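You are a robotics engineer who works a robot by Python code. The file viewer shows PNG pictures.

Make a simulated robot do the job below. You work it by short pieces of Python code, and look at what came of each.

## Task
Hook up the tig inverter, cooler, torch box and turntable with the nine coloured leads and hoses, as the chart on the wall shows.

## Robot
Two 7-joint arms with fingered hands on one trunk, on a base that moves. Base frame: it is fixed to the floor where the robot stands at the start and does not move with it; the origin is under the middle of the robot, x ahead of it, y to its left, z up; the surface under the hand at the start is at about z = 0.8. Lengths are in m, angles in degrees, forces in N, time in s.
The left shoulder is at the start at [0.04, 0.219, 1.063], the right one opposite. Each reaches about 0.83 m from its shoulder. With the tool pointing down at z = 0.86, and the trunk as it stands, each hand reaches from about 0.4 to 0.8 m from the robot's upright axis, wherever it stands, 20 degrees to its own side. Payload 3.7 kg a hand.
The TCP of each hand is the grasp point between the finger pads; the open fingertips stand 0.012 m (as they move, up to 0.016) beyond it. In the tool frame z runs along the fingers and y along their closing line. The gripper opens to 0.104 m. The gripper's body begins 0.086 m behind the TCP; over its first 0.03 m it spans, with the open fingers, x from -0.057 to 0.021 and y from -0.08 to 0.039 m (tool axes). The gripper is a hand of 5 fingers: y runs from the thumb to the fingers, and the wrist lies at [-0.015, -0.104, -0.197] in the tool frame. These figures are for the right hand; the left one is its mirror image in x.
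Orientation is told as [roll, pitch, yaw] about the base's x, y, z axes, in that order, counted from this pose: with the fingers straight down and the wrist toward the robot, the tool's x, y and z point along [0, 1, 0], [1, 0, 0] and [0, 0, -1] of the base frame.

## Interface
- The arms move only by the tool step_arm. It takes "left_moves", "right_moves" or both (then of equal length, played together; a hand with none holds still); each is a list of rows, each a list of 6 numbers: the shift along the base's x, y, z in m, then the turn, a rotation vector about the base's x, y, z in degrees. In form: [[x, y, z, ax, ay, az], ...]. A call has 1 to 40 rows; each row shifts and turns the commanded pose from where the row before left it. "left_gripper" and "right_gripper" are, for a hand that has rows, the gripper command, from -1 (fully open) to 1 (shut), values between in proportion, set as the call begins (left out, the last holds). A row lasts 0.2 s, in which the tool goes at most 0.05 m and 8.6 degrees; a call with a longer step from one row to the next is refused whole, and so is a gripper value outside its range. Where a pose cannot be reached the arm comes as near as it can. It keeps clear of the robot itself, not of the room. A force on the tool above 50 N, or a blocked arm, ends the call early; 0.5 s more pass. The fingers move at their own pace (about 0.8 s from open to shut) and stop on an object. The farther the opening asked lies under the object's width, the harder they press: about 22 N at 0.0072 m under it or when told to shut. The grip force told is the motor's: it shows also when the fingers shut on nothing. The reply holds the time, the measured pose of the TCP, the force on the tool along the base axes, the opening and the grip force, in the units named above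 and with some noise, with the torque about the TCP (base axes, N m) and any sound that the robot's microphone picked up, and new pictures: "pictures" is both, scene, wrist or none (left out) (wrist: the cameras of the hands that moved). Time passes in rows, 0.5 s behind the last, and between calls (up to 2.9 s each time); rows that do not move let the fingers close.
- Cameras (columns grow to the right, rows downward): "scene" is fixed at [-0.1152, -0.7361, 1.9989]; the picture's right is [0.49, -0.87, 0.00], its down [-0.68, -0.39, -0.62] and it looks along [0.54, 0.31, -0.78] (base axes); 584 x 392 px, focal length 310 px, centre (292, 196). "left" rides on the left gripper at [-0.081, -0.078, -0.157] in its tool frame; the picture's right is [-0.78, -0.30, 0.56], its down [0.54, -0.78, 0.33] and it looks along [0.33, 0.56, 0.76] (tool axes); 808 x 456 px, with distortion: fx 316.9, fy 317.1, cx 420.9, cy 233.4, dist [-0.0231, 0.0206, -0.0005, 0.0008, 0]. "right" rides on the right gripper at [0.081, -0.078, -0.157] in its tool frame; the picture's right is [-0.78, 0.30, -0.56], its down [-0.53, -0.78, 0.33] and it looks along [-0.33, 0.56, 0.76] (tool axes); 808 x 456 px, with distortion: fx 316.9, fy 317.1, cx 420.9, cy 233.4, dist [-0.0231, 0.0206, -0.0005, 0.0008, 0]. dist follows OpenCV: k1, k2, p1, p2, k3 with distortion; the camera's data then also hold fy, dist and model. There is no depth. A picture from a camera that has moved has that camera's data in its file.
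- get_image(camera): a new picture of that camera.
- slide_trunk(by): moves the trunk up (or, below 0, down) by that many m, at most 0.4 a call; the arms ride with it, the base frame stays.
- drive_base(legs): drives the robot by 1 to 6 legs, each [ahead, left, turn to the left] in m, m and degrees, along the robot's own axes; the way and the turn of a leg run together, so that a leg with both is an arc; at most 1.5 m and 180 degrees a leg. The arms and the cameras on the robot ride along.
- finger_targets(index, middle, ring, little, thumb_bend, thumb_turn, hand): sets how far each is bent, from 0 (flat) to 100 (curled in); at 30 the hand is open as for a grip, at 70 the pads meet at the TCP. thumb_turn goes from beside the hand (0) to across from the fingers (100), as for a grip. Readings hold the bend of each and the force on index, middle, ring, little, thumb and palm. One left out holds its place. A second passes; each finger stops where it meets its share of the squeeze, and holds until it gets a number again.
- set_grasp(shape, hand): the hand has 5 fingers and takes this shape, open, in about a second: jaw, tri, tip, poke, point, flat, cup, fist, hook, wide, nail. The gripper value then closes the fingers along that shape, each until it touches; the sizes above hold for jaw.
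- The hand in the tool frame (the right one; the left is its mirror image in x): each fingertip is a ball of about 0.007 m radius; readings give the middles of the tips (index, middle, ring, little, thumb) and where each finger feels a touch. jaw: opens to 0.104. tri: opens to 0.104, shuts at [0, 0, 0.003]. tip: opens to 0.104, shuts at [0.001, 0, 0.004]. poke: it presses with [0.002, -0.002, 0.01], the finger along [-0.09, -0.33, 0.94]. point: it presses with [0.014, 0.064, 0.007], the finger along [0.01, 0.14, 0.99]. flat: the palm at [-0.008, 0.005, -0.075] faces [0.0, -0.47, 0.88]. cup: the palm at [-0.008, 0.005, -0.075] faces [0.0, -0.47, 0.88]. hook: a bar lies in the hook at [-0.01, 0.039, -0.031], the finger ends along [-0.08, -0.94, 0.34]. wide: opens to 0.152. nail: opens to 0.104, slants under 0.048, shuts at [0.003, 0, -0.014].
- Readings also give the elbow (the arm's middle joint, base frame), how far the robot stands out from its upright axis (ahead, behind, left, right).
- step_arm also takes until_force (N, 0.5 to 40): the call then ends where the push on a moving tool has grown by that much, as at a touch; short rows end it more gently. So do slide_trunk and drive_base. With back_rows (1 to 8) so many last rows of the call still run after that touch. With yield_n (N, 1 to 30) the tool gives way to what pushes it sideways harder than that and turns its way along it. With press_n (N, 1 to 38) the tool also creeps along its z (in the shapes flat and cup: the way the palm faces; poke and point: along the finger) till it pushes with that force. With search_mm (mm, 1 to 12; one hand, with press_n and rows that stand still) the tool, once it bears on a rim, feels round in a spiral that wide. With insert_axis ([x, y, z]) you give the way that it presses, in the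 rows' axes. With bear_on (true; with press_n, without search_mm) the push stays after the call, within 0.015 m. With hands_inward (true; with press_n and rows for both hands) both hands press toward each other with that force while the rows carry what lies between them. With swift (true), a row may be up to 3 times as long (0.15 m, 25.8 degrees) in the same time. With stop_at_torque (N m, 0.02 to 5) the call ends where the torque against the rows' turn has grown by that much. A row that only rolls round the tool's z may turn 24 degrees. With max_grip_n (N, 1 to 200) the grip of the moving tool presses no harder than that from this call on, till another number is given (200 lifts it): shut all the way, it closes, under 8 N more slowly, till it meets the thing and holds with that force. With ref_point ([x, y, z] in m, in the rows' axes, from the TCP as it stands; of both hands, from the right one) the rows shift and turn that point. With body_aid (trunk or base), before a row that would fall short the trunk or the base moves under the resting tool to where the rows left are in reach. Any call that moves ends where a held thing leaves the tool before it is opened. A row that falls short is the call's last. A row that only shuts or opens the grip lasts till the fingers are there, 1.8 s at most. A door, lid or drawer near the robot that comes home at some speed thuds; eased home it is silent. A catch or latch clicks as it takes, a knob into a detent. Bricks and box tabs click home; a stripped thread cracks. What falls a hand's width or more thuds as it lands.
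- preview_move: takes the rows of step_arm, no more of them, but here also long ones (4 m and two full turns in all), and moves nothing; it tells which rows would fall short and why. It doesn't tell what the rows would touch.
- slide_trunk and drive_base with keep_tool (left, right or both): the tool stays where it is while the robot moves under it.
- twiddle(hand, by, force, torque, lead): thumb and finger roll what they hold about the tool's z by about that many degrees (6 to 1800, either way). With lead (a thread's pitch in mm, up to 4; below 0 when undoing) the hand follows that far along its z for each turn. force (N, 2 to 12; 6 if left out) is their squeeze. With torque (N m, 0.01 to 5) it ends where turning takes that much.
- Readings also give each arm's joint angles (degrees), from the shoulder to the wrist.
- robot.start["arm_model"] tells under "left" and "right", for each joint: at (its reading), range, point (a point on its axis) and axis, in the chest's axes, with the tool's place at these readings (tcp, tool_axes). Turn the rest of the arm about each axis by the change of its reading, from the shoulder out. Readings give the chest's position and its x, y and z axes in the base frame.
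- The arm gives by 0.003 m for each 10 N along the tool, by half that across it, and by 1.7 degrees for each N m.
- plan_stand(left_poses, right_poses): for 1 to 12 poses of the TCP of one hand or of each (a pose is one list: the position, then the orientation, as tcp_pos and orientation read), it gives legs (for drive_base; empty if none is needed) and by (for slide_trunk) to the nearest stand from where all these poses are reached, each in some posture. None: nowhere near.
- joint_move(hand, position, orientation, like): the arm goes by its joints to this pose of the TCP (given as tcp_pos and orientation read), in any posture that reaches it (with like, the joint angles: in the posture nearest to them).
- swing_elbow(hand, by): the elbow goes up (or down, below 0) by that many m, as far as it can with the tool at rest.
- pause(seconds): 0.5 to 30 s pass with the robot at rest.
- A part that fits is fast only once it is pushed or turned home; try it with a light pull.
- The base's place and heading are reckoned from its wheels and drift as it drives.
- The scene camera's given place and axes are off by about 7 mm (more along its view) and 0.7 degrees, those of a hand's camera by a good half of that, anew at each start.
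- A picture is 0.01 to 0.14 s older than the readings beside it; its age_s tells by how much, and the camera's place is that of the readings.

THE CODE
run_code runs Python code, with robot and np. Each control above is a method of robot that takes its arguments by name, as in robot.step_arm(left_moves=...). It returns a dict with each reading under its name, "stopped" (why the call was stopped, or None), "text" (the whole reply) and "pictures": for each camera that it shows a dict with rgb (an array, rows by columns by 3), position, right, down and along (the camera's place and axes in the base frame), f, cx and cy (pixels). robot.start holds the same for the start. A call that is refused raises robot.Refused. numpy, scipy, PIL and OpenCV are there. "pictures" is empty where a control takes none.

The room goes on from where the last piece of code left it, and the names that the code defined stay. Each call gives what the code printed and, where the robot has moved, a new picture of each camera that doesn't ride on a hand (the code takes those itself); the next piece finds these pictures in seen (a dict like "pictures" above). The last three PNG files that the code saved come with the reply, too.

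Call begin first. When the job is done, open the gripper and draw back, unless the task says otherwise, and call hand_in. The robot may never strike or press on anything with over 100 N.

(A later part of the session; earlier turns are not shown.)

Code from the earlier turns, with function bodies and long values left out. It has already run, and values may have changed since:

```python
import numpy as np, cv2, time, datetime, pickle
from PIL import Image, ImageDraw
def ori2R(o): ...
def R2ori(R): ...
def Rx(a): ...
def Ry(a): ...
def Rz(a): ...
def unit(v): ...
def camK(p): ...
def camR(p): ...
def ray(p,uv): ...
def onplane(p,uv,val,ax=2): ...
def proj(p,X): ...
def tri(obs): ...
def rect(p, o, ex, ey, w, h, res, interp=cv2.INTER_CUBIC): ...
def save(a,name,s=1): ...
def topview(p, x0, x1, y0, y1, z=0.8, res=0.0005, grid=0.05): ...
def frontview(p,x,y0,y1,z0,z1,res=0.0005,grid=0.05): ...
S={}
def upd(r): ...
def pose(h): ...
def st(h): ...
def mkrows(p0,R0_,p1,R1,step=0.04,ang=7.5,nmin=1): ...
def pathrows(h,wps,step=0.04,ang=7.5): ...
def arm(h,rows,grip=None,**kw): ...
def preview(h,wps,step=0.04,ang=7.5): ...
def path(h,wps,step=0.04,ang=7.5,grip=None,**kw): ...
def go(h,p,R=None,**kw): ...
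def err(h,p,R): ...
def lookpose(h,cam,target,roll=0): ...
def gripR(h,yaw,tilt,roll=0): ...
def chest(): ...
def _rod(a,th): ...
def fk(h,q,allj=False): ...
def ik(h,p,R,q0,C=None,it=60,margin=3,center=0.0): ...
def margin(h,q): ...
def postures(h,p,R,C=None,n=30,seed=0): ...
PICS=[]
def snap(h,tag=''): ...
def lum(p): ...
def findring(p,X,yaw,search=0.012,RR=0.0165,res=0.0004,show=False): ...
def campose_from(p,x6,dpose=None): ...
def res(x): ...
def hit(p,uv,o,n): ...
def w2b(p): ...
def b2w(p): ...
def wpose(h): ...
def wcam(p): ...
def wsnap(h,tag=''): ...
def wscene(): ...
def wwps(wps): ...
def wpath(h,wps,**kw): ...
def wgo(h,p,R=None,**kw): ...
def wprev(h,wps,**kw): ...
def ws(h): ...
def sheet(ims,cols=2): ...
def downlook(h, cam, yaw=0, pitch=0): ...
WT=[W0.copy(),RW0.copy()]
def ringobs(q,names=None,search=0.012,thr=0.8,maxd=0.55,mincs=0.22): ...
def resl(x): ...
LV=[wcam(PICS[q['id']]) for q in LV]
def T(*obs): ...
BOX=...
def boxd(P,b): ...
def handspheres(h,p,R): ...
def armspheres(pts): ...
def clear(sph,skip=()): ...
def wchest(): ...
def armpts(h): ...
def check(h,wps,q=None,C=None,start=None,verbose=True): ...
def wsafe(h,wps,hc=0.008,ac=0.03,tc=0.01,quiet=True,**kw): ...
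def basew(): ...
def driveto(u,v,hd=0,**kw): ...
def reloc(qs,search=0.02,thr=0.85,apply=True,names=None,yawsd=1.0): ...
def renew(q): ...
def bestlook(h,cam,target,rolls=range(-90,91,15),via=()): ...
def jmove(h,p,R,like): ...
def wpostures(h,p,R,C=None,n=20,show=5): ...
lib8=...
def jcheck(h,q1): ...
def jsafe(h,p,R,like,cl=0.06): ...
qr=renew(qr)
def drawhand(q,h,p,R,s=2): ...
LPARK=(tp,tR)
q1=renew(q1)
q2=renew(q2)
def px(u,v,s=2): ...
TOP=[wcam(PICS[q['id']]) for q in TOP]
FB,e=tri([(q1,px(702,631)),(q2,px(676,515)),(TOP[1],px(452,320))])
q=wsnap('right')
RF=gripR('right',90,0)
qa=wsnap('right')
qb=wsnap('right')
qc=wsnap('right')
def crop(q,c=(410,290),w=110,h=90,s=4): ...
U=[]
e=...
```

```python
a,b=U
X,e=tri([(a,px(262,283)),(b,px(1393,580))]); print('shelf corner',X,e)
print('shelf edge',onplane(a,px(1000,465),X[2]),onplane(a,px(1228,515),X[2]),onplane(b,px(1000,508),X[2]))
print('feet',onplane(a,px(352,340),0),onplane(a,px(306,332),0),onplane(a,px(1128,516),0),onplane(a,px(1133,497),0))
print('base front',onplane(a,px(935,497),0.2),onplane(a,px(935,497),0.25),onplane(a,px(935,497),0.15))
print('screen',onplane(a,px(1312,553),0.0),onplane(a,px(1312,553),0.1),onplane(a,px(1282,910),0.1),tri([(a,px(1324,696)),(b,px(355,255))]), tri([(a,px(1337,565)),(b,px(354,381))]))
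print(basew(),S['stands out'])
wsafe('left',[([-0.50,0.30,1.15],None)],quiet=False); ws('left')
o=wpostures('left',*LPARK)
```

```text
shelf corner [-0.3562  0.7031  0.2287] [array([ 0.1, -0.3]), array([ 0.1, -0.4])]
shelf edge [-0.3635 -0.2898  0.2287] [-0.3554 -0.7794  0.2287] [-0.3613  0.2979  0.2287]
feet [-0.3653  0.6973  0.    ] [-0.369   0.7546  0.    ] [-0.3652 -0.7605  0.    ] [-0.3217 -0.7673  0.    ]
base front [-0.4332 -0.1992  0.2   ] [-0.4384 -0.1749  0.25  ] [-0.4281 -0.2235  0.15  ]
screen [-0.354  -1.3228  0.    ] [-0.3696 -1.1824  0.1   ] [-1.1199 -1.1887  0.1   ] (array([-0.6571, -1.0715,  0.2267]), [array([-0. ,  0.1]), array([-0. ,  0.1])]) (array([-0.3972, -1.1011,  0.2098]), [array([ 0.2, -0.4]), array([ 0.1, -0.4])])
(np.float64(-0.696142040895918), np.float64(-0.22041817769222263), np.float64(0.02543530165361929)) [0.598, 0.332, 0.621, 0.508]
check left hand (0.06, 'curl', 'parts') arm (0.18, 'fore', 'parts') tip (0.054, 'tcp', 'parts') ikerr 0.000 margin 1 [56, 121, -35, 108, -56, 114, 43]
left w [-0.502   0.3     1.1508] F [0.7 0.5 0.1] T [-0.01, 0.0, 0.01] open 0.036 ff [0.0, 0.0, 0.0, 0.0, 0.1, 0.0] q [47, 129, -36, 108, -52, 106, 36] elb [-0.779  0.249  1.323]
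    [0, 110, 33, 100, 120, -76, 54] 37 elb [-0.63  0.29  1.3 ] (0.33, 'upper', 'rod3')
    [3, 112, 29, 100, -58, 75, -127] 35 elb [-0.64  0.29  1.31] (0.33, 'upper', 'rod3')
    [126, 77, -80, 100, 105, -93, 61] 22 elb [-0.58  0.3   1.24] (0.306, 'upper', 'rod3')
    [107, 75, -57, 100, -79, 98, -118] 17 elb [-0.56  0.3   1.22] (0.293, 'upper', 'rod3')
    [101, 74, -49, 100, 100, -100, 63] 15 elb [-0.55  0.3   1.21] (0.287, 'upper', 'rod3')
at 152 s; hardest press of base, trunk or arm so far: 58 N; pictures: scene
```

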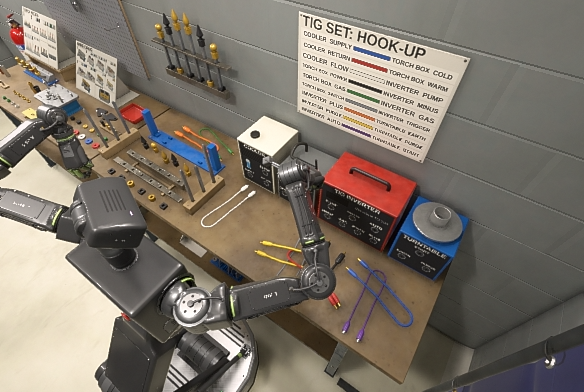

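```python
BOX['screen']=[-2,-0.33,-1.5,-1.05,0,2]
LPARK=(np.array([-0.33,0.12,1.30]),LPARK[1])
jsafe('left',*LPARK,[115,75,-65,100,-79,95,-118])
upd(robot.slide_trunk(by=0.03))
driveto(-0.668,-0.22,0); ws('right'); print(S['stands out'])
q=wsnap('right'); reloc([q])
wsafe('right',[([-0.10,-0.468,1.17],RF),([0.06,-0.468,1.15],RF)],step=0.025,quiet=False); ws('right')
q=wsnap('right'); save(q['rgb'],'a.png',1.5); save(sheet([crop(qc,w=70,h=80),crop(q,w=70,h=80)]),'b.png')
```

```text
[ 120.   76.  -62.  101.  -73.  105. -115.] 0.0
jcheck (0.159, 'tcp', 'rod3') [-0.5   0.12  1.14] [-0.33  0.3   1.3 ]
left w [-0.33    0.1196  1.3001] F [-1.4 -0.3 -1.1] T [0.0, -0.01, -0.03] open 0.036 ff [0.0, 0.1, 0.1, 0.0, 0.1, 0.0] q [23, 130, 1, 100, -36, 69, -140] elb [-0.715  0.237  1.379]
base [-0.665 -0.225  0.125]
right w [-0.1185 -0.45    1.1895] F [-0.7 -0.1 -0.7] T [0.02, 0.0, 0.02] open 0.0213 ff [5.2, 1.9, 0.1, 0.1, 6.1, 0.0] q [94, 45, -61, 96, 68, -96, 44] elb [-0.391 -0.658  1.234]
[0.601, 0.309, 0.531, 0.508]
reloc n=3 rms 0.02 px  du -0.1 dv 0.3 mm yaw -0.06 dz -0.3 ['FLOW', 'SWITCH', 'TGAS']
check right hand (0.072, 'curl', 'handle') arm (0.198, 'fore', 'chart') tip (0.051, 'tcp', 'handle') ikerr 0.000 margin 20 [97, 19, -65, 33, 62, -74, 12]
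right w [ 0.0598 -0.4667  1.1507] F [ 0.1  0.  -0.1] T [0.02, 0.01, 0.01] open 0.0212 ff [5.0, 1.9, 0.0, 0.0, 6.1, 0.0] q [96, 18, -63, 34, 60, -74, 12] elb [-0.322 -0.527  1.251]
at 162 s; hardest press of base, trunk or arm so far: 58 N; pictures: scene, a.png, b.png
```

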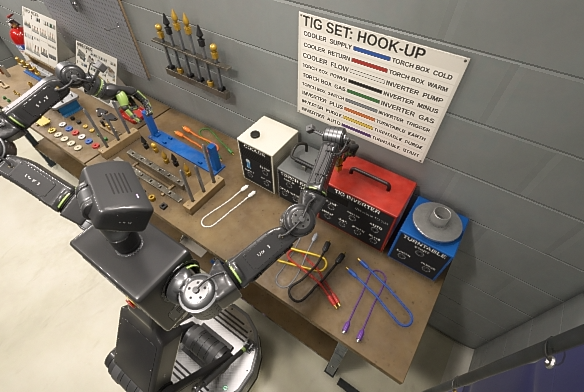

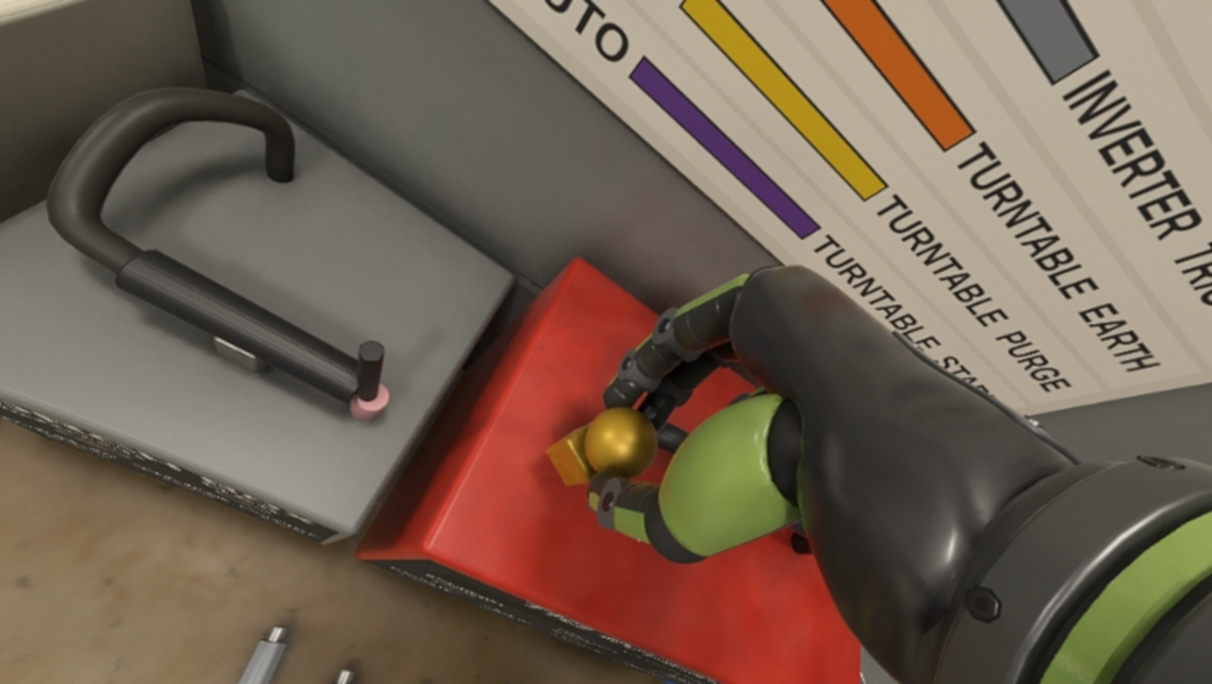

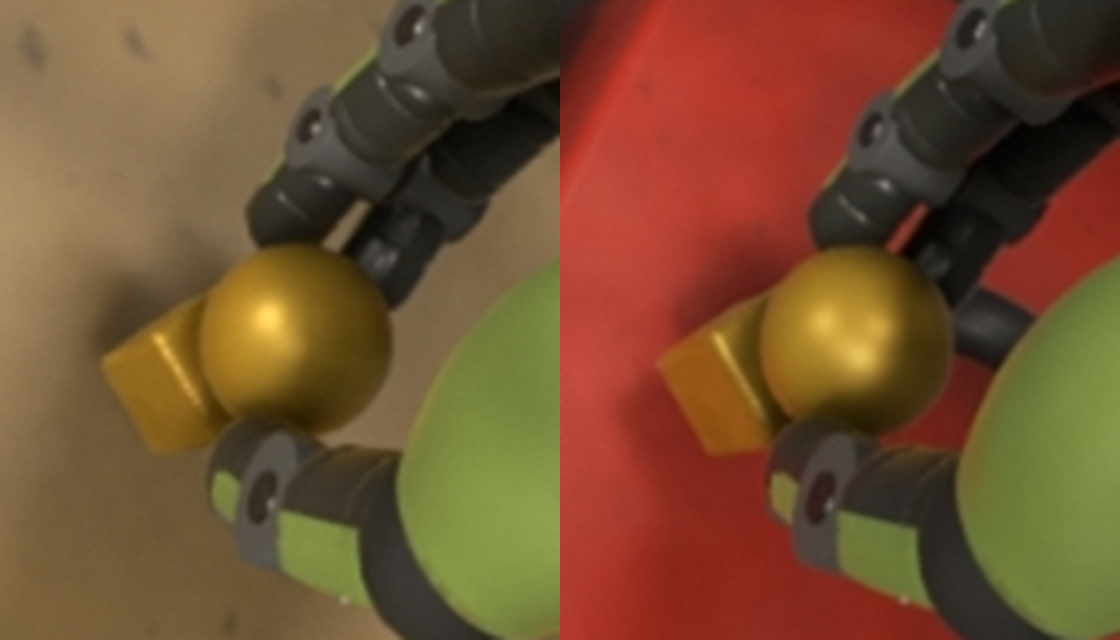

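```python
wgo('right',[0.06,-0.468,1.126],RF,step=0.008)
r=arm('right',[[0,0,-0.001,0,0,0]]*16,until_force=2.0); ws('right')
r=upd(robot.pause(seconds=0.6)); print(S['right_mean force'])
qa=wsnap('right'); save(crop(qa,w=70,h=80),'a.png')
```

```text
STOPPED: stopped in row 9 (right hand): the force on the tool changed by as much as was asked; the commanded pose now lies on the row's line, as far along as the tool got
right w [ 0.0587 -0.4675  1.1206] F [-0.2  0.4  1.1] T [0.02, 0.01, 0.0] open 0.0216 ff [5.0, 2.1, 0.1, 0.0, 6.3, 0.0] q [92, 20, -63, 38, 60, -73, 14] elb [-0.321 -0.535  1.235]
[0.08, -0.16, 0.69]
at 167 s; hardest press of base, trunk or arm so far: 58 N; pictures: scene, a.png
```

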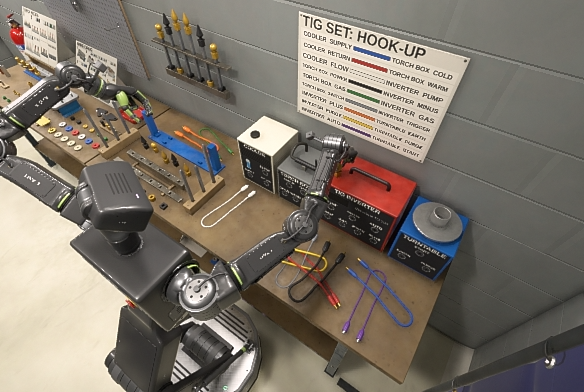

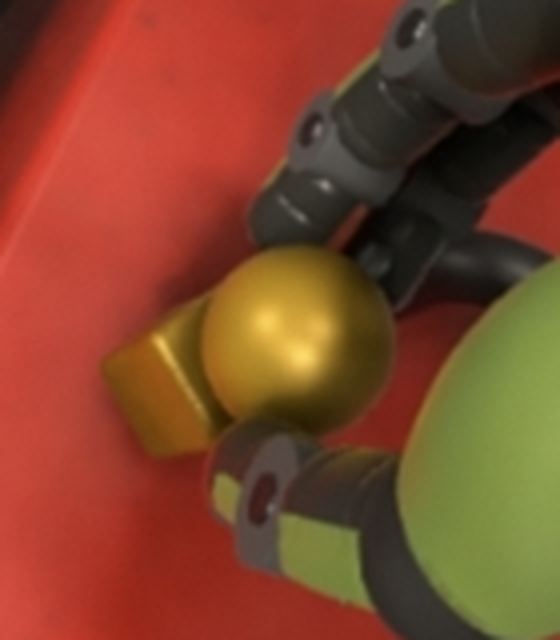

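```python
for g in [0.5,0.35,0.0]:
    arm('right',[[0]*6]*2,grip=g); ws('right')
qa=wsnap('right')
p,R=wpose('right'); wgo('right',p+[0,0,0.06],R,step=0.012); qb=wsnap('right')
FINP=p.copy()
BOX['finial']=[p[0]-0.018,p[0]+0.018,p[1]-0.018,p[1]+0.018,1.07,1.136]
wsafe('right',[([-0.15,-0.5,1.17],RF)],quiet=False); qd=wsnap('right')
save(sheet([crop(qa,w=70,h=80),crop(qb,w=70,h=80),qd['rgb']],3),'a.png')
```

```text
right w [ 0.0588 -0.4675  1.1202] F [ 0.1  0.  -0.4] T [0.02, 0.0, -0.04] open 0.0256 ff [0.1, 0.2, 0.0, 0.0, 0.1, 0.0] q [92, 20, -63, 38, 60, -73, 14] elb [-0.322 -0.538  1.231]
right w [ 0.0587 -0.4676  1.1204] F [-0.9 -0.5  0.8] T [-0.01, 0.01, 0.03] open 0.0322 ff [0.0, 0.0, 0.0, 0.0, 0.0, 0.1] q [92, 20, -63, 38, 60, -73, 14] elb [-0.322 -0.538  1.231]
right w [ 0.0587 -0.4676  1.1204] F [-0.2  0.1 -1. ] T [0.03, -0.03, 0.02] open 0.0507 ff [0.0, 0.0, 0.0, 0.0, 0.0, 0.0] q [92, 20, -63, 38, 60, -73, 14] elb [-0.322 -0.538  1.231]
check right hand (0.074, 'curl', 'finial') arm (0.208, 'fore', 'finial') tip (0.033, 'tcp', 'finial') ikerr 0.000 margin 19 [86, 55, -54, 104, 69, -96, 41]
at 176 s; hardest press of base, trunk or arm so far: 58 N; pictures: scene
```

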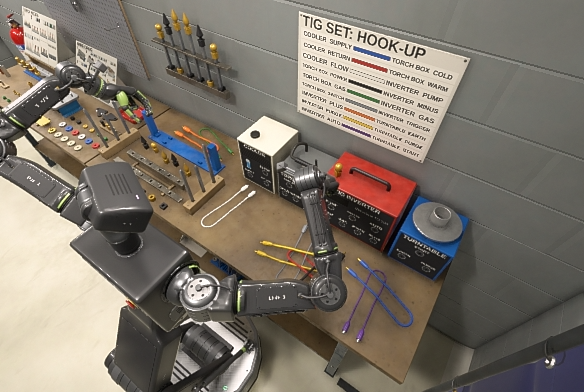

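View /workdir/runs/start0/a.png

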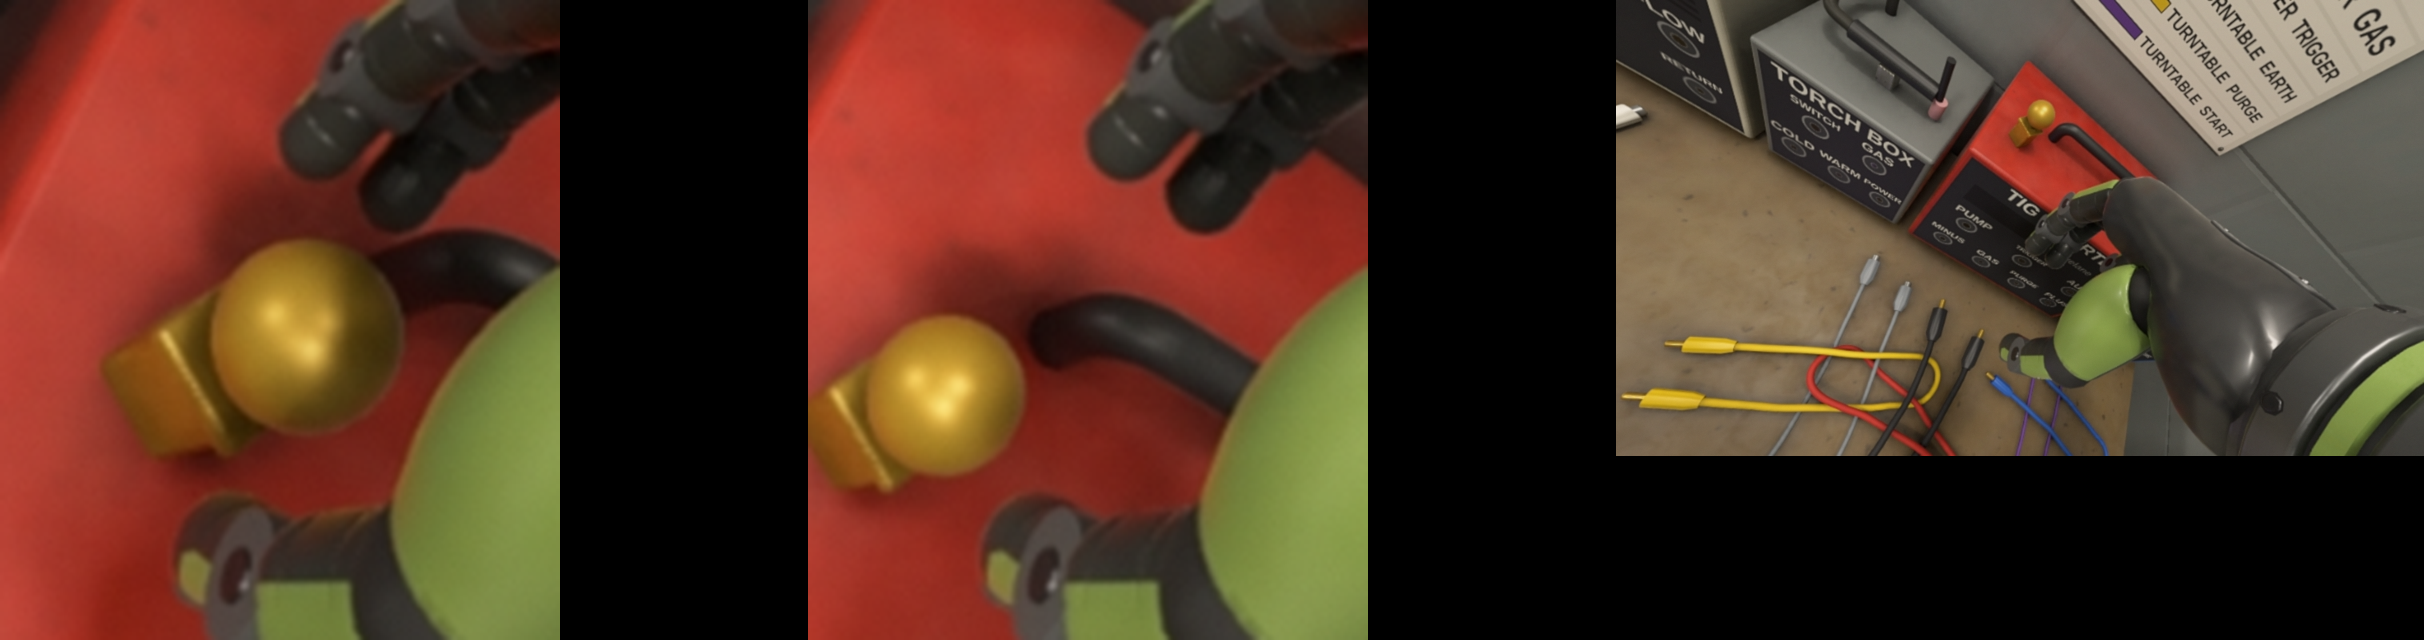

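```python
lib9=r'''
from scipy.ndimage import map_coordinates, gaussian_filter
# pin length, pin radius, body radius, length of the cylinder, of the taper, end radius, cable radius
PROF=dict(hose=[0.014,0.003,0.009,0.027,0.013,0.0062,0.0045],power=[0.014,0.0043,0.012,0.037,0.015,0.007,0.005],signal=[0.008,0.0058,0.010,0.028,0.012,0.005,0.003])
KIND=dict(blue='hose',red='hose',yellow='hose',green='hose',black='power',orange='power',white='signal',grey='signal',purple='signal')
def dirv(yaw,pitch):
    y,p=np.radians(yaw),np.radians(pitch); return np.stack([np.cos(p)*np.cos(y),np.cos(p)*np.sin(y),np.sin(p)],-1)
def angs(d): return np.degrees(np.arctan2(d[1],d[0])),np.degrees(np.arcsin(np.clip(d[2],-1,1)))
def contour(T,D,c,pf,pin=True):
    # T,D: (N,3) tip and direction; returns points and outward normals (N,M,3) and kind of each
    lp,rp,rb,lc,lt,re,rc=pf
    v=T-D*(lp+lc/2)-c; n=np.cross(D,v); n/=np.linalg.norm(n,axis=1)[:,None]
    m=np.cross(n,D); m*=np.sign((m*v).sum(1))[:,None]
    sg=-np.sign((D*v).sum(1))[:,None]*-1.0
    # the half of an end circle that shows as outline
    vh=v/np.linalg.norm(v,axis=1)[:,None]; Dp=D-vh*(D*vh).sum(1)[:,None]; Dp/=np.linalg.norm(Dp,axis=1)[:,None]
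    m=m*np.sign((m*Dp).sum(1)+1e-9)[:,None]
    P=[];N=[];K=[]
    for s,r,k in [(s,rp,0) for s in np.linspace(0.0015,lp-0.003,5)]+[(s,rb,1) for s in np.linspace(lp+0.001,lp+lc-0.001,11)]+[(lp+lc+lt*t,rb+(re-rb)*t,1) for t in np.linspace(0.15,0.9,4)]:
        for g in(1,-1): P.append(T-D*s+g*r*n); N.append(g*n); K.append(k)
    for a in np.radians([-45,-20,0,20,45]): P.append(T+rp*(np.sin(a)*n+np.cos(a)*m)); N.append(Dp); K.append(0)
    for f in [-0.9,-0.8,-0.7,0.7,0.8,0.9]: P.append(T-D*lp+rb*(f*n+np.sqrt(1-f*f)*m)); N.append(Dp); K.append(1)
    P=np.stack(P,1);N=np.stack(N,1);K=np.array(K)
    if not pin: P,N,K=P[:,K==1],N[:,K==1],K[K==1]
    return P,N,K
def colfg(a,col):
    R,G,B=a[...,0],a[...,1],a[...,2]; s=R+G+B+15; r,g,b=R/s,G/s,B/s; L=s/3
    def ramp(x,a,b): return np.clip((x-a)/(b-a),0,1)
    if col=='blue': return ramp(b-r,-0.08,0.25)
    if col=='red': return ramp(r-g,0.10,0.40)*ramp(g-b,0.14,0.08)
    if col=='orange': return ramp(r-b,0.2,0.42)*ramp(r-g,0.10,0.22)
    if col=='yellow': return ramp(g-b,0.12,0.28)*ramp(L,60,110)
    if col=='green': return ramp(g-r,-0.03,0.15)*ramp(b-r,-0.14,-0.08)
    if col=='purple': return ramp(b-g,-0.03,0.14)*ramp(r-g,0,0.06)
    if col=='white': return ramp(L,120,200)
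    if col=='grey': return ramp(r-b,0.11,0.03)*ramp(L,55,105)
    if col=='black': return ramp(r-b,0.15,0.04)*ramp(L,100,65)
    if col=='brass': return ramp(r-b,0.2,0.38)*ramp(L,50,90)
    if col=='steel': return ramp(r-b,0.13,0.04)*ramp(L,50,90)
def feats(q,col):
    a=q['rgb'].astype(np.float32)
    return dict(rgb=np.sqrt(a+8),fg=colfg(a,col),pin=colfg(a,'steel' if KIND[col]=='signal' else 'brass'))
def samp(im,uv):
    sh=uv.shape; u=uv.reshape(-1,2).astype(np.float32); n=len(u); w=1000; pad=(-n)%w
    u=np.r_[np.clip(u,-10,5000),np.zeros((pad,2),np.float32)].reshape(-1,w,2)
    o=cv2.remap(im,u[...,0].copy(),u[...,1].copy(),cv2.INTER_LINEAR,borderMode=cv2.BORDER_REPLICATE)
    return o.reshape((-1,)+im.shape[2:])[:n].reshape(sh[:-1]+im.shape[2:])
def pscore(q,F,T,D,pf,e=0.9,pin=True):
    P,N,K=contour(T,D,q['position'],pf,pin); de=e*np.linalg.norm(T.mean(0)-q['position'])/q['f']
    ui=proj(q,(P-N*de).reshape(-1,3)).reshape(P.shape[:2]+(2,)); uo=proj(q,(P+N*de).reshape(-1,3)).reshape(P.shape[:2]+(2,))
    g=np.linalg.norm(samp(F['rgb'],ui)-samp(F['rgb'],uo),axis=-1); g=g/(g+2.5)
    fi=np.where(K==1,samp(F['fg'],ui),samp(F['pin'],ui)); fo=np.where(K==1,samp(F['fg'],uo),samp(F['pin'],uo))
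    return (g*(0.3+fi)+0.8*(fi-fo)).mean(1)
def fitplug(qs,col,T0,D0,sdT=(0.004,0.004,0.002),sdA=(6,3),frame=np.eye(3),prior=None,pf=None,wp=0.01,pin=True,seed=0):
    # the mid-point of the body and two angles are searched, in the axes of frame
    pf=pf or PROF[KIND[col]]; sm=pf[0]+pf[3]*0.6; rng=np.random.default_rng(seed)
    Fs=[feats(q,col) for q in qs]; M0=np.array(T0)-np.array(D0)*sm; y0,p0=angs(frame.T@D0)
    sd0=np.r_[sdT,sdA]; mu=np.zeros(5); C=np.diag(sd0**2)
    def un(X):
        D=dirv(y0+X[:,3],p0+X[:,4])@frame.T; return M0+X[:,:3]@frame.T+D*sm,D
    for it in range(14):
        X=rng.multivariate_normal(mu,C,1500 if it<3 else 400); T,D=un(X); e=[2.5,2.0,1.5,1.2][it] if it<4 else 0.9
        s=np.mean([pscore(q,F,T,D,pf,e,pin) for q,F in zip(qs,Fs)],0); s0=s.copy(); s=s-wp*((X/sd0)**2).sum(1)
        if prior is not None: s=s-prior(T,D)
        i=np.argsort(-s)[:40]; mu=X[i].mean(0); C=np.cov(X[i].T)*1.6+np.diag((sd0*0.01)**2)
    T,D=un(mu[None]); return T[0],D[0],float(s0[i].mean())
def plugimg(q,col,T,D,extra=(),half=48,s=5,pf=None,c=None):
    pf=pf or PROF[KIND[col]]; P,N,K=contour(np.array([T]),np.array([D]),q['position'],pf)
    c=proj(q,T-D*0.02) if c is None else c; x0,y0=int(c[0]-half),int(c[1]-half)
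    im=Image.fromarray(q['rgb']).crop((x0,y0,x0+2*half,y0+2*half)).resize((2*half*s,2*half*s),Image.LANCZOS); d=ImageDraw.Draw(im)
    for uv in proj(q,P[0]):
        u=(uv-[x0,y0]+0.5)*s; d.ellipse([u[0]-1,u[1]-1,u[0]+1,u[1]+1],fill=(0,255,255))
    for X in extra:
        u=(proj(q,X)-[x0,y0]+0.5)*s; d.line([u[0]-5,u[1],u[0]+5,u[1]],fill=(255,0,255)); d.line([u[0],u[1]-5,u[0],u[1]+5],fill=(255,0,255))
    return np.array(im)
def pp(T,D): return 'tip %s yaw %.1f pitch %.1f'%(np.round(T,4),*angs(D))
'''
open('lib9.py','w').write(lib9); exec(lib9)
ims=[]
for col,T0,yaw,qs in [('blue',[-0.142,-0.655,0.809],76,[TOP[0],TOP[1],TOP[3]]),('black',[-0.078,-0.617,0.813],-3,[TOP[0],TOP[1],TOP[2]]),('grey',[-0.065,-0.471,0.81],7,[TOP[0],TOP[1],wcam(PICS[9])]),('yellow',[-0.297,-0.297,0.809],98,[TOP[0],TOP[1],TOP[2]])]:
    t0=time.time(); T,D,s=fitplug(qs,col,T0,dirv(yaw,0),sdT=(0.004,0.004,0.004),sdA=(5,5)); print(col,pp(T,D),s,time.time()-t0)
    ims+=[plugimg(q,col,T,D,half=42,s=5) for q in qs]
save(sheet(ims,3),'a.png')
```

```text
blue tip [-0.144  -0.6562  0.8089] yaw 76.0 pitch -0.5 0.7826179265975952 0.5665361881256104
black tip [-0.0848 -0.6177  0.81  ] yaw -2.1 pitch -1.6 0.5790757536888123 0.8488893508911133
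grey tip [-0.0728 -0.4719  0.8087] yaw 6.9 pitch -5.2 0.6736845970153809 0.6918668746948242
yellow tip [-0.2966 -0.2976  0.8072] yaw 100.3 pitch -2.2 0.9703229665756226 0.46819615364074707
at 176 s; hardest press of base, trunk or arm so far: 58 N; pictures: a.png
```

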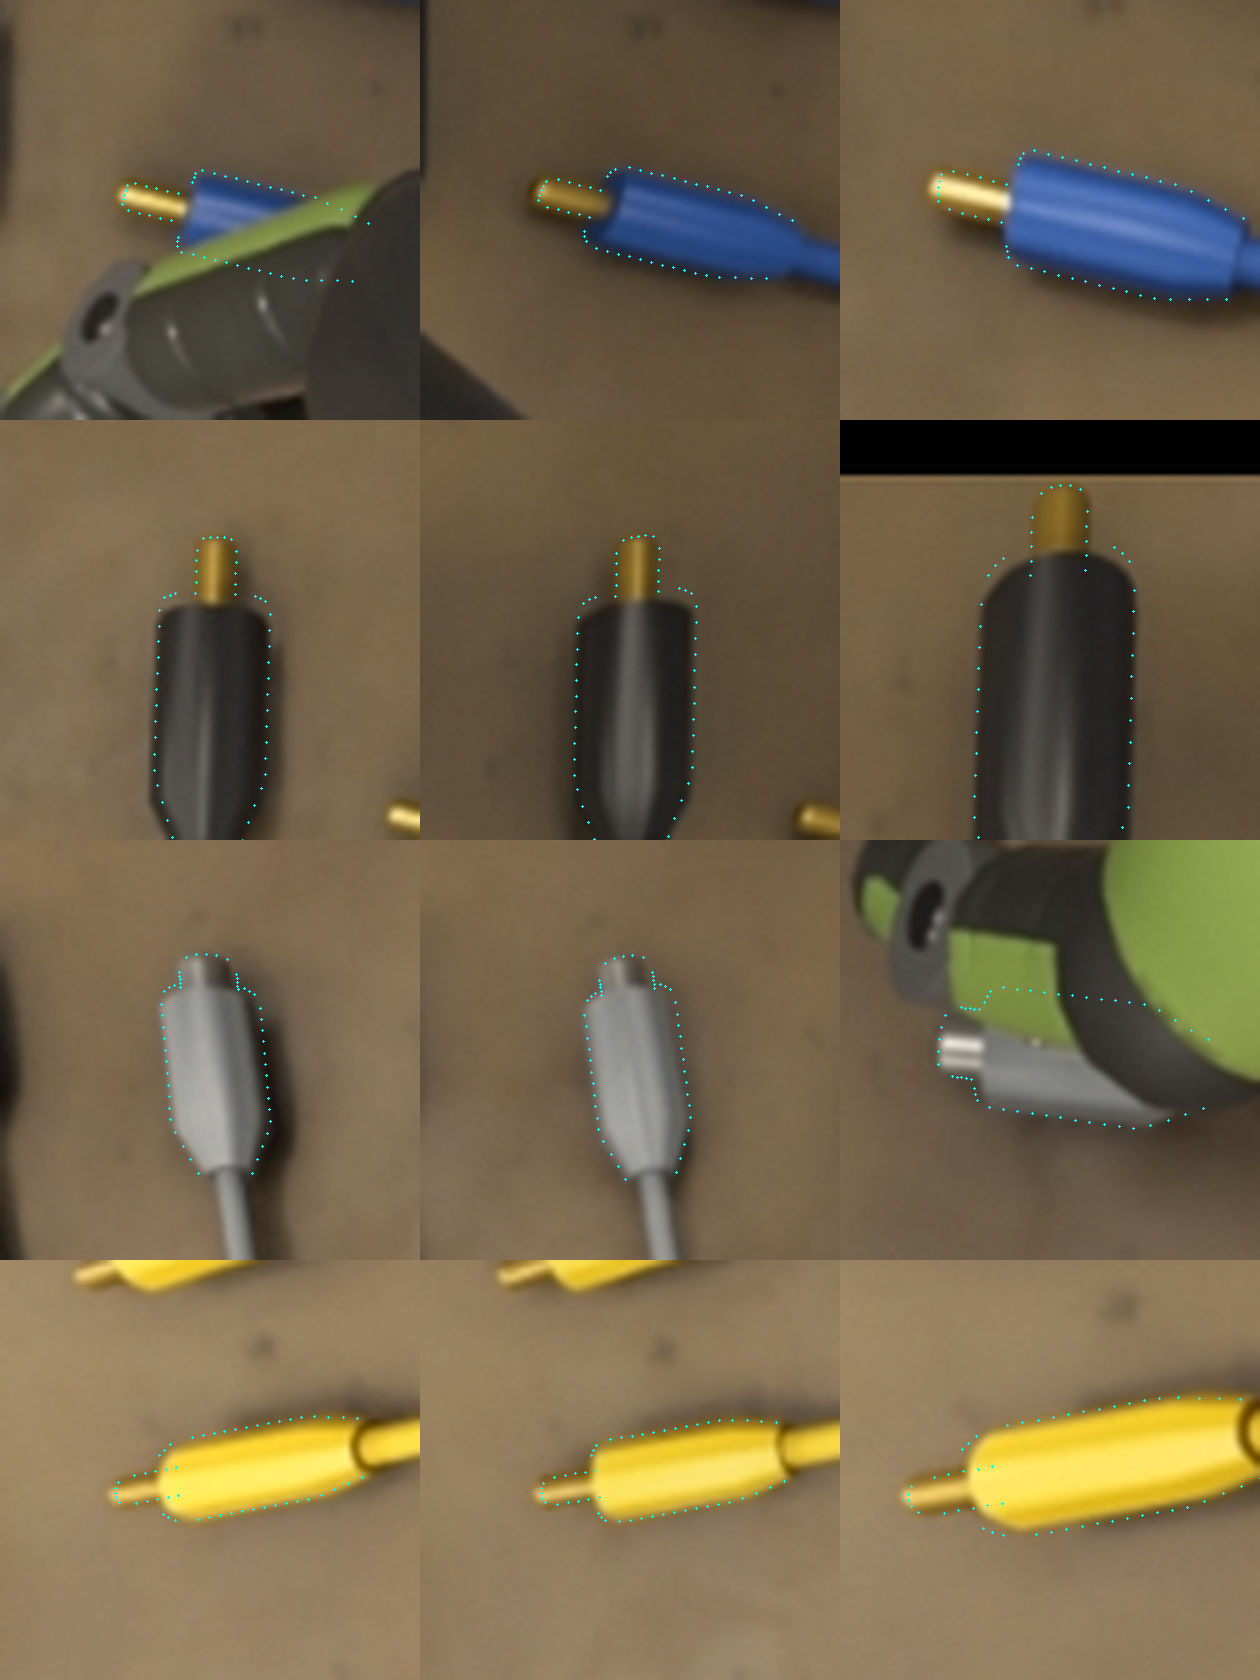

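```python
from scipy.optimize import minimize
def fitprof(col,items):
    pf0=np.array(PROF[KIND[col]]); fits=[]
    for T0,yaw,qs in items:
        T,D,s=fitplug(qs,col,T0,dirv(yaw,0),sdT=(0.004,0.004,0.004),sdA=(5,5)); fits.append((T,angs(D),qs,[feats(q,col) for q in qs]))
    def f(x):
        pf=pf0.copy(); pf[:6]+=x[:6]*1e-3; s=0
        for k,(T,a,qs,Fs) in enumerate(fits):
            y=x[6+5*k:11+5*k]; s+=sum(pscore(q,F,np.array([T+y[:3]*1e-3]),np.array([dirv(a[0]+y[3],a[1]+y[4])]),pf,0.8)[0] for q,F in zip(qs,Fs))
        return -s
    r=minimize(f,np.zeros(6+5*len(fits)),method='Powell',options=dict(maxiter=12,xtol=0.02,direc=np.eye(6+5*len(fits))*0.3))
    print(col,(pf0[:6]+r.x[:6]*1e-3)*1e3)
    for k,(T,a,qs,Fs) in enumerate(fits): y=r.x[6+5*k:11+5*k]; print('   ',T+y[:3]*1e-3,np.array(a)+y[3:])
fitprof('blue',[([-0.142,-0.655,0.809],76,[TOP[1],TOP[3]]),([-0.083,-0.685,0.809],74,[TOP[0],TOP[1],wcam(PICS[8])])])
fitprof('yellow',[([-0.297,-0.297,0.809],98,[TOP[0],TOP[1],TOP[2]]),([-0.248,-0.29,0.809],108,[TOP[0],TOP[1],TOP[2],q1,q2])])
fitprof('black',[([-0.082,-0.617,0.812],-3,[TOP[0],TOP[1],TOP[2]]),([-0.07,-0.536,0.812],7,[TOP[0],TOP[1],qr])])
fitprof('grey',[([-0.072,-0.471,0.81],7,[TOP[0],TOP[1]]),([-0.06,-0.41,0.81],7,[TOP[0],TOP[1]])])
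fitprof('white',[([-0.033,-0.093,0.81],-3,[q1,q2,TOP[1]]),([-0.025,-0.04,0.81],-3,[q1,LV[1]])])
```

```text
blue [14.1487  2.9587  8.3299 26.3311 12.3323  6.6235]
    [-0.1441 -0.6558  0.8092] [76.4765  0.145 ]
    [-0.0808 -0.6787  0.8074] [74.2902 -0.4099]
yellow [14.391   3.3351  8.1129 25.9466 11.5304  6.8737]
    [-0.2964 -0.2979  0.8076] [100.295   -2.3667]
    [-0.2487 -0.2908  0.8083] [108.0967  -7.4034]
black [17.0646  3.0467 11.2514 37.3901  9.2665  7.8063]
    [-0.0846 -0.6172  0.8108] [-1.5323 -0.9099]
    [-0.0713 -0.5328  0.8104] [ 9.9686 -4.3112]
grey [ 9.3752  3.9301  8.3928 28.0236  8.059   6.2458]
    [-0.072  -0.4693  0.8081] [ 9.7586 -6.3938]
    [-0.0591 -0.4065  0.8062] [ 13.6329 -10.9202]
white [ 9.7475  4.3818  8.0516 29.9427  6.8601  5.2855]
    [-0.0356 -0.0949  0.809 ] [-4.7766 -8.4718]
    [-0.0251 -0.0391  0.8061] [-4.3772 -9.0341]
at 176 s; hardest press of base, trunk or arm so far: 58 N; pictures: none, as the robot has not moved
```

```python
lib9+=r'''
PROF.update(hose=[0.0145,0.003,0.0083,0.0265,0.012,0.0063,0.0045],power=[0.016,0.004,0.0115,0.038,0.014,0.007,0.005],signal=[0.009,0.005,0.009,0.028,0.011,0.0052,0.003])
def px(u,v,s=2): return (np.array([u,v])+0.5)/s-0.5
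def crop(q,c=(410,290),w=110,h=90,s=4):
    im=Image.fromarray(q['rgb']).crop((int(c[0]-w),int(c[1]-h),int(c[0]+w),int(c[1]+h)))
    return np.array(im.resize((int(im.width*s),int(im.height*s)),Image.LANCZOS))
def keep():
    pickle.dump({k:globals()[k] for k in ['SW','WT','MOUNT','CAMP0','CAMR0','BOX','SCN','FIN0','FINP','PROF']},open('state.pkl','wb'))
def scenetop(u0=-0.45,u1=0.05,v0=-1.05,v1=0.15,res=0.001): return topview(wscene(),u0,u1,v0,v1,z=0.808,res=res,grid=0.1)
'''
open('lib9.py','w').write(lib9); exec(lib9); keep()
wsafe('right',[([-0.20,-0.52,1.05],gripR('right',45,10))],quiet=False)
driveto(-0.69,-0.45,0); ws('right')
wsafe('right',[([-0.20,-0.90,0.98],gripR('right',20,10))],quiet=False); ws('right')
q=wsnap('right'); reloc([q],search=0.025); q=renew(q)
save(topview(q,-0.42,0.0,-1.06,-0.64,z=0.805,res=0.0005),'a.png')
```

```text
check right hand (0.167, 'knuck', 'inv') arm (0.271, 'upper', 'screen') tip (0.17, 'tcp', 'inv') ikerr 0.000 margin 12 [70, 62, -60, 124, 50, -103, 98]
base [-0.688 -0.451 -0.118]
right w [-0.2258 -0.7444  1.0486] F [0.2 0.4 0.3] T [-0.01, -0.01, 0.01] open 0.0507 ff [0.0, 0.0, 0.1, 0.0, 0.0, 0.0] q [71, 62, -60, 125, 50, -104, 99] elb [-0.487 -0.94   1.166]
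check right hand (0.126, 'knuck', 'screen') arm (0.023, 'upper', 'screen') tip (0.169, 'tcp', 'table') ikerr 0.000 margin 13 [62, 71, -63, 106, 43, -92, 105]
Traceback (most recent call last):
  File "code34", line 15, in <module>
    wsafe('right',[([-0.20,-0.90,0.98],gripR('right',20,10))],quiet=False); ws('right')
    ~~~~~^^^^^^^^^^^^^^^^^^^^^^^^^^^^^^^^^^^^^^^^^^^^^^^^^^^^^^^^^^^^^^^^^
RuntimeError: too close: {'hand': (0.126, 'knuck', 'screen'), 'arm': (0.023, 'upper', 'screen'), 'tip': (0.169, 'tcp', 'table'), 'err': np.float64(1.695966464967471e-06), 'margin': 13.168207548874122, 'q': array([ 61.9845,  70.5675, -62.9028, 106.1128,  43.3775, -92.3823, 104.7049])}
at 180 s; hardest press of base, trunk or arm so far: 58 N; pictures: scene
```

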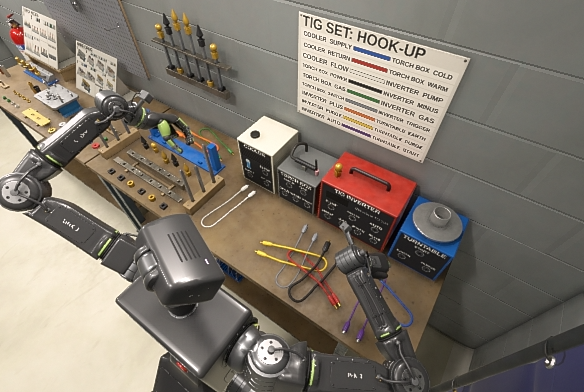

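```python
lib8+=r'''
def nowclear():
    return {h:(clear(armspheres(armpts(h))),clear(handspheres(h,*wpose(h)))) for h in('left','right')}
def drivesafe(u,v,hd=0,cl=0.04,**kw):
    u0,v0,h0=basew(); b=(9,)
    for h in('left','right'):
        sp=armspheres(armpts(h))+handspheres(h,*wpose(h))+[('tcp',wpose(h)[0],0.02)]
        for t in np.linspace(0,1,12)[1:]:
            Q=Rz((hd-h0)*t); o0=np.array([u0,v0,0]); o=o0+t*np.array([u-u0,v-v0,0])
            b=min(b,clear([(h+' '+n,Q@(c-o0)+o,r) for n,c,r in sp]))
    print('drive clearance',b)
    if b[0]<cl or u>-0.65: raise RuntimeError('drive too close')
    r=driveto(u,v,hd,**kw)
    if r.get('stopped'): raise RuntimeError(r['stopped'])
    return r
'''
open('lib8.py','w').write(lib8); exec(lib8)
wsafe('right',[([-0.18,-0.76,0.98],gripR('right',45,10))],quiet=False)
upd(robot.swing_elbow(hand='right',by=-0.14)); ws('right'); print(nowclear())
wsafe('right',[([-0.20,-0.90,0.96],gripR('right',20,10))],quiet=False); ws('right')
q=wsnap('right'); reloc([q],search=0.025); q=renew(q)
save(topview(q,-0.42,0.0,-1.06,-0.64,z=0.805,res=0.0005),'a.png')
```

```text
check right hand (0.152, 'knuck', 'turn') arm (0.044, 'upper', 'screen') tip (0.169, 'tcp', 'table') ikerr 0.000 margin 14 [64, 60, -65, 114, 41, -91, 96]
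right w [-0.1778 -0.7578  0.9808] F [-0.1  0.3  0.5] T [0.02, 0.03, 0.0] open 0.0507 ff [0.1, 0.0, 0.1, 0.1, 0.0, 0.0] q [34, 35, -18, 114, 16, -108, 66] elb [-0.486 -0.848  1.002]
{'left': ((0.422, 'fore', 'rod3'), (0.296, 'knuck', 'rod3')), 'right': ((0.141, 'upper', 'screen'), (0.15, 'knuck', 'inv'))}
check right hand (0.126, 'knuck', 'screen') arm (0.104, 'upper', 'screen') tip (0.149, 'tcp', 'table') ikerr 0.000 margin 7 [26, 43, -6, 105, 12, -106, 75]
right w [-0.1996 -0.9006  0.9593] F [-0.4 -0.2 -0.7] T [-0.03, 0.0, 0.02] open 0.0507 ff [0.0, 0.0, 0.1, 0.0, 0.0, 0.0] q [26, 42, -5, 106, 12, -106, 74] elb [-0.53  -0.881  1.003]
reloc n=3 rms 0.15 px  du 0.8 dv -0.4 mm yaw 0.19 dz -1.0 ['EARTH', 'START', 'TPURGE']
at 185 s; hardest press of base, trunk or arm so far: 58 N; pictures: scene, a.png
```

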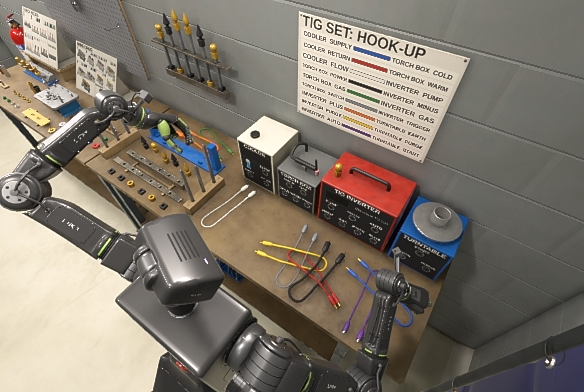

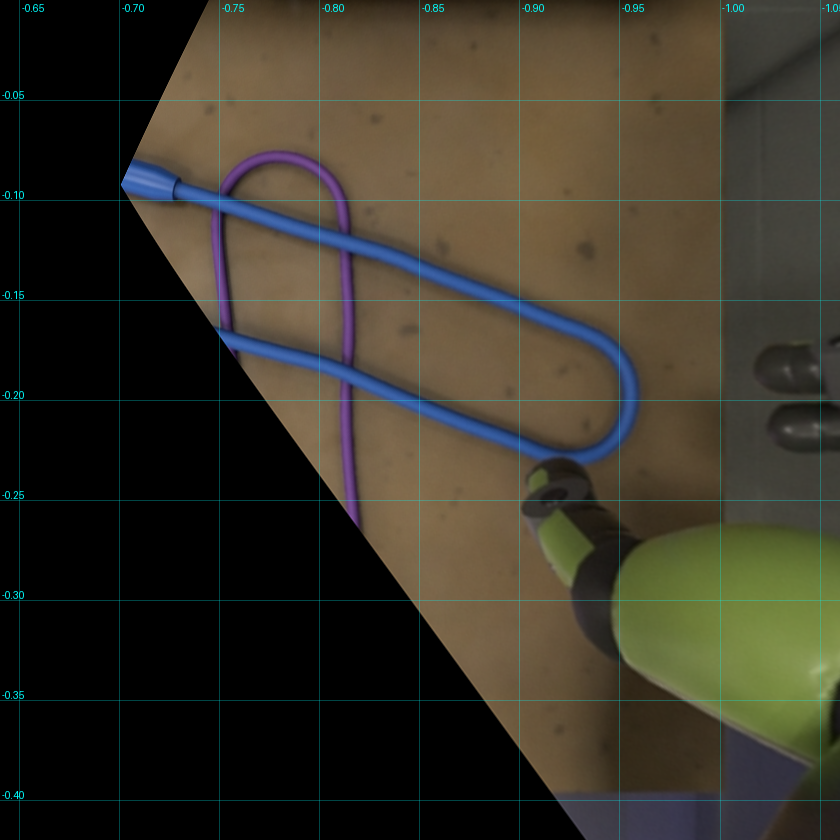

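```python
lib10=r'''
def wrows(v,n):
    return [list(WT[1]@np.array(v,float))+[0,0,0]]*n
def hold(h,g,n=3,**kw): return arm(h,[[0]*6]*n,grip=g,**kw)
def meanF(h,t=0.6):
    upd(robot.pause(seconds=t)); return np.array(S[h+'_mean force'])@WT[1]
def lowtip(h,p=None,R=None):
    if p is None: p,R=wpose(h)
    t=np.array(S[h+'_fingertips'])[[0,1,4]]@R.T+p
    return t[:,2]-0.007
def touchdown(h,maxd=0.012,f=3.0,up=0.0008):
    n=int(round(maxd/0.001)); r=arm(h,wrows([0,0,-0.001],n),until_force=f)
    hit=bool(r.get('stopped')); print('touch',hit,'tips low',lowtip(h))
    if hit and up: arm(h,wrows([0,0,up],1))
    return hit
def opening2g(w): return 1-2*w/0.104
'''
open('lib10.py','w').write(lib10); exec(lib10)
BOX['table'][2]=-1.0
Rg=gripR('right',-20,0); G=np.array([-0.207,-0.954,0.82])
wsafe('right',[(G+[0,0,0.04],Rg)],grip=opening2g(0.03),quiet=False); ws('right')
qa=wsnap('right')
wsafe('right',[(G,Rg)],step=0.012,tc=0.0); touchdown('right',0.014); ws('right')
qb=wsnap('right')
hold('right',1,5,max_grip_n=10); ws('right'); print(S['right_fingertips'])
qc=wsnap('right')
p,R=wpose('right'); wgo('right',p+[0.005,0.01,0.05],R,step=0.008); ws('right'); qd=wsnap('right')
save(sheet([crop(k,w=90,h=90,s=2.5) for k in (qa,qb,qc,qd)],4),'a.png')
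```

```text
check right hand (0.074, 'cam', 'turn') arm (0.114, 'upper', 'screen') tip (0.049, 'tcp', 'table') ikerr 0.000 margin 3 [37, 32, -11, 70, -5, -112, 96]
right w [-0.2075 -0.9554  0.8602] F [-0.   0.2  0.5] T [-0.01, -0.04, 0.03] open 0.0299 ff [0.0, 0.0, 0.0, 0.1, 0.0, 0.1] q [36, 32, -10, 71, -6, -112, 95] elb [-0.473 -0.829  1.002]
STOPPED: stopped in row 9 (right hand): the force on the tool changed by as much as was asked; the commanded pose now lies on the row's line, as far along as the tool got
touch True tips low [0.8017 0.8019 0.8025]
right w [-0.2069 -0.9536  0.8146] F [ 0.2  0.2 -0.1] T [-0.01, 0.01, -0.01] open 0.0306 ff [0.0, 0.0, 0.1, 0.0, 0.2, 0.1] q [34, 30, -11, 66, -5, -106, 99] elb [-0.48  -0.819  0.992]
right w [-0.209  -0.9534  0.8169] F [-0.7  0.   3.2] T [-0.01, 0.04, 0.03] open 0.0 ff [0.0, 0.0, 0.0, 0.0, 0.0, 0.0] q [34, 30, -11, 66, -6, -106, 99] elb [-0.48  -0.822  0.988]
[[0.0071, -0.0058, 0.0008], [-0.0061, 0.0028, 0.0055], [-0.0243, -0.0073, -0.0629], [-0.0353, -0.0079, -0.0672], [0.0016, -0.0108, 0.0043]]
right w [-0.2023 -0.9437  0.8646] F [0.7 0.1 0.7] T [-0.03, -0.02, 0.01] open 0.0 ff [0.1, 0.1, 0.0, 0.0, 0.0, 0.1] q [37, 31, -11, 71, -6, -114, 96] elb [-0.47  -0.825  1.001]
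at 198 s; hardest press of base, trunk or arm so far: 58 N; pictures: scene, a.png
```

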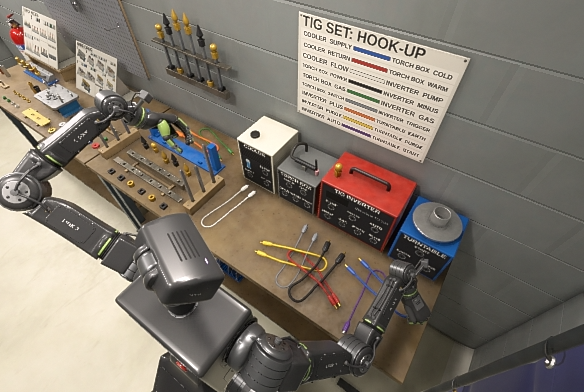

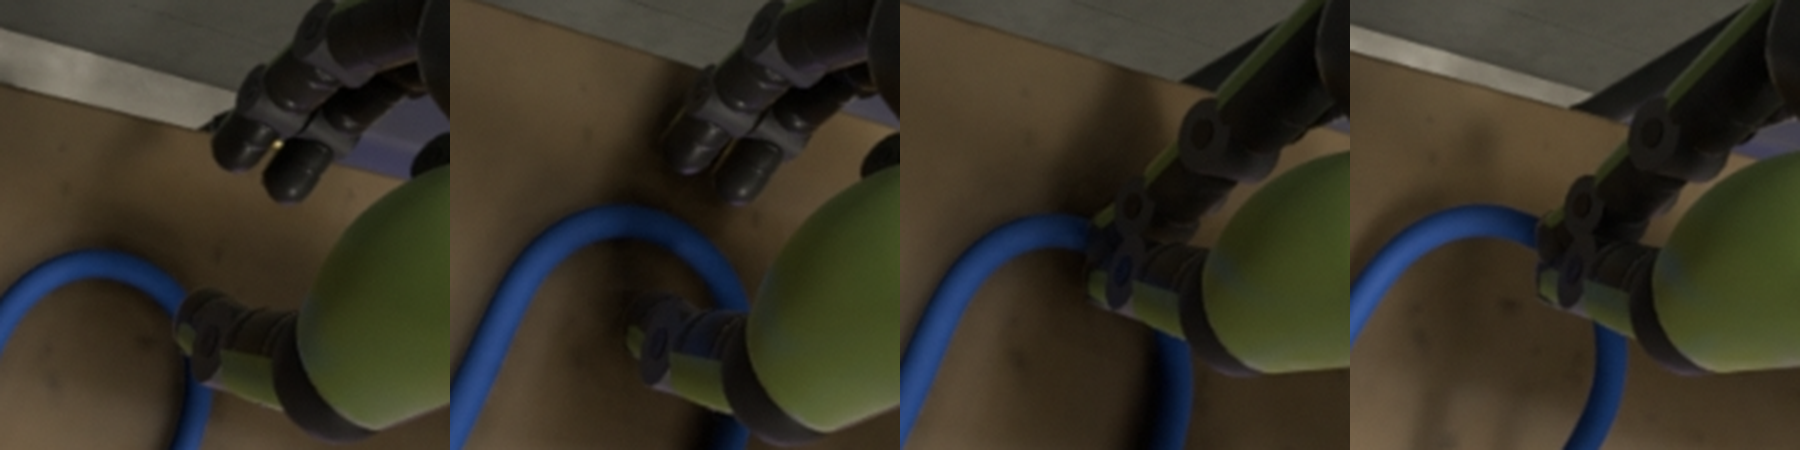

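```python
print(S['text'][-1500:])
p,R=wpose('right'); wsafe('right',[(p+[0.0,0.03,0.05],gripR('right',5,0))],step=0.008,ang=4); ws('right'); qe=wsnap('right'); print(meanF('right'))
s=wscene(); save(sheet([crop(qe,w=100,h=100,s=4),crop(s,c=(385,295),w=50,h=50,s=8)]),'a.png')
```

```text
left_orientation: [-32.5, 10.2, 12.6]
left_ft_force: [0.3, -1.4, -0.4]
left_mean force: [0.08, 0.24, 0.61]
left_ft_torque: [0.01, 0.01, 0.0]
left_opening: 0.036
left_finger_force: 0.1
left_shape: tri
left_bend: [56.0, 56.0, 95.0, 96.0, 56.0, 100.0]
left_finger forces: [0.0, 0.0, 0.0, 0.1, 0.0, 0.1]
left_fingertips: [[-0.0093, 0.0249, 0.0046], [0.008, 0.0246, 0.0033], [0.0253, -0.0065, -0.055], [0.0363, -0.0081, -0.0616], [-0.0005, -0.0261, 0.0038]]
left_joint angles: [22.6, 130.8, 1.0, 99.6, -35.2, 68.6, -140.8]
left_elbow: [-0.0218, 0.0723, 1.4063]
right_tcp_pos: [0.404, -0.9257, 0.8628]
right_orientation: [0.1, -0.1, -114.8]
right_ft_force: [0.0, 0.6, -0.1]
right_mean force: [-0.31, -0.26, -0.06]
right_ft_torque: [-0.04, 0.02, 0.0]
right_opening: 0.0
right_finger_force: 9.8
right_shape: tri
right_bend: [72.0, 70.0, 100.0, 100.0, 70.0, 100.0]
right_finger forces: [0.0, 0.0, 0.0, 0.0, 0.0, 0.0]
right_fingertips: [[0.0071, -0.0058, 0.0008], [-0.0061, 0.0028, 0.0055], [-0.0247, -0.0043, -0.0659], [-0.0373, -0.0052, -0.0711], [0.0014, -0.0097, 0.0035]]
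right_joint angles: [37.1, 30.8, -11.2, 71.0, -6.1, -113.5, 96.0]
right_elbow: [0.1476, -0.7841, 0.9991]
trunk travel left (down, up): [-0.444, 0.028]
robot x, y, heading: [-0.0375, -0.3901, -5.2]
stands out: [0.558, 0.312, 0.53, 0.537]
chest position: [-0.0375, -0.3888, 1.206]
chest axes: [[0.9961, -0.0883, -0.0013], [0.0883, 0.9961, -0.0002], [0.0013, 0.0001, 1.0]]
hardest press of base, trunk or arm so far: 58 N
stops so far: 1
right w [-0.2024 -0.9129  0.9145] F [ 0.1 -0.5  0.3] T [-0.04, -0.02, -0.02] open 0.0 ff [0.1, 0.1, 0.1, 0.1, 0.1, 0.0] q [32, 36, -12, 91, 1, -114, 79] elb [-0.495 -0.852  1.001]
[-0.1754 -0.296  -0.08  ]
at 201 s; hardest press of base, trunk or arm so far: 58 N; pictures: scene, a.png
```

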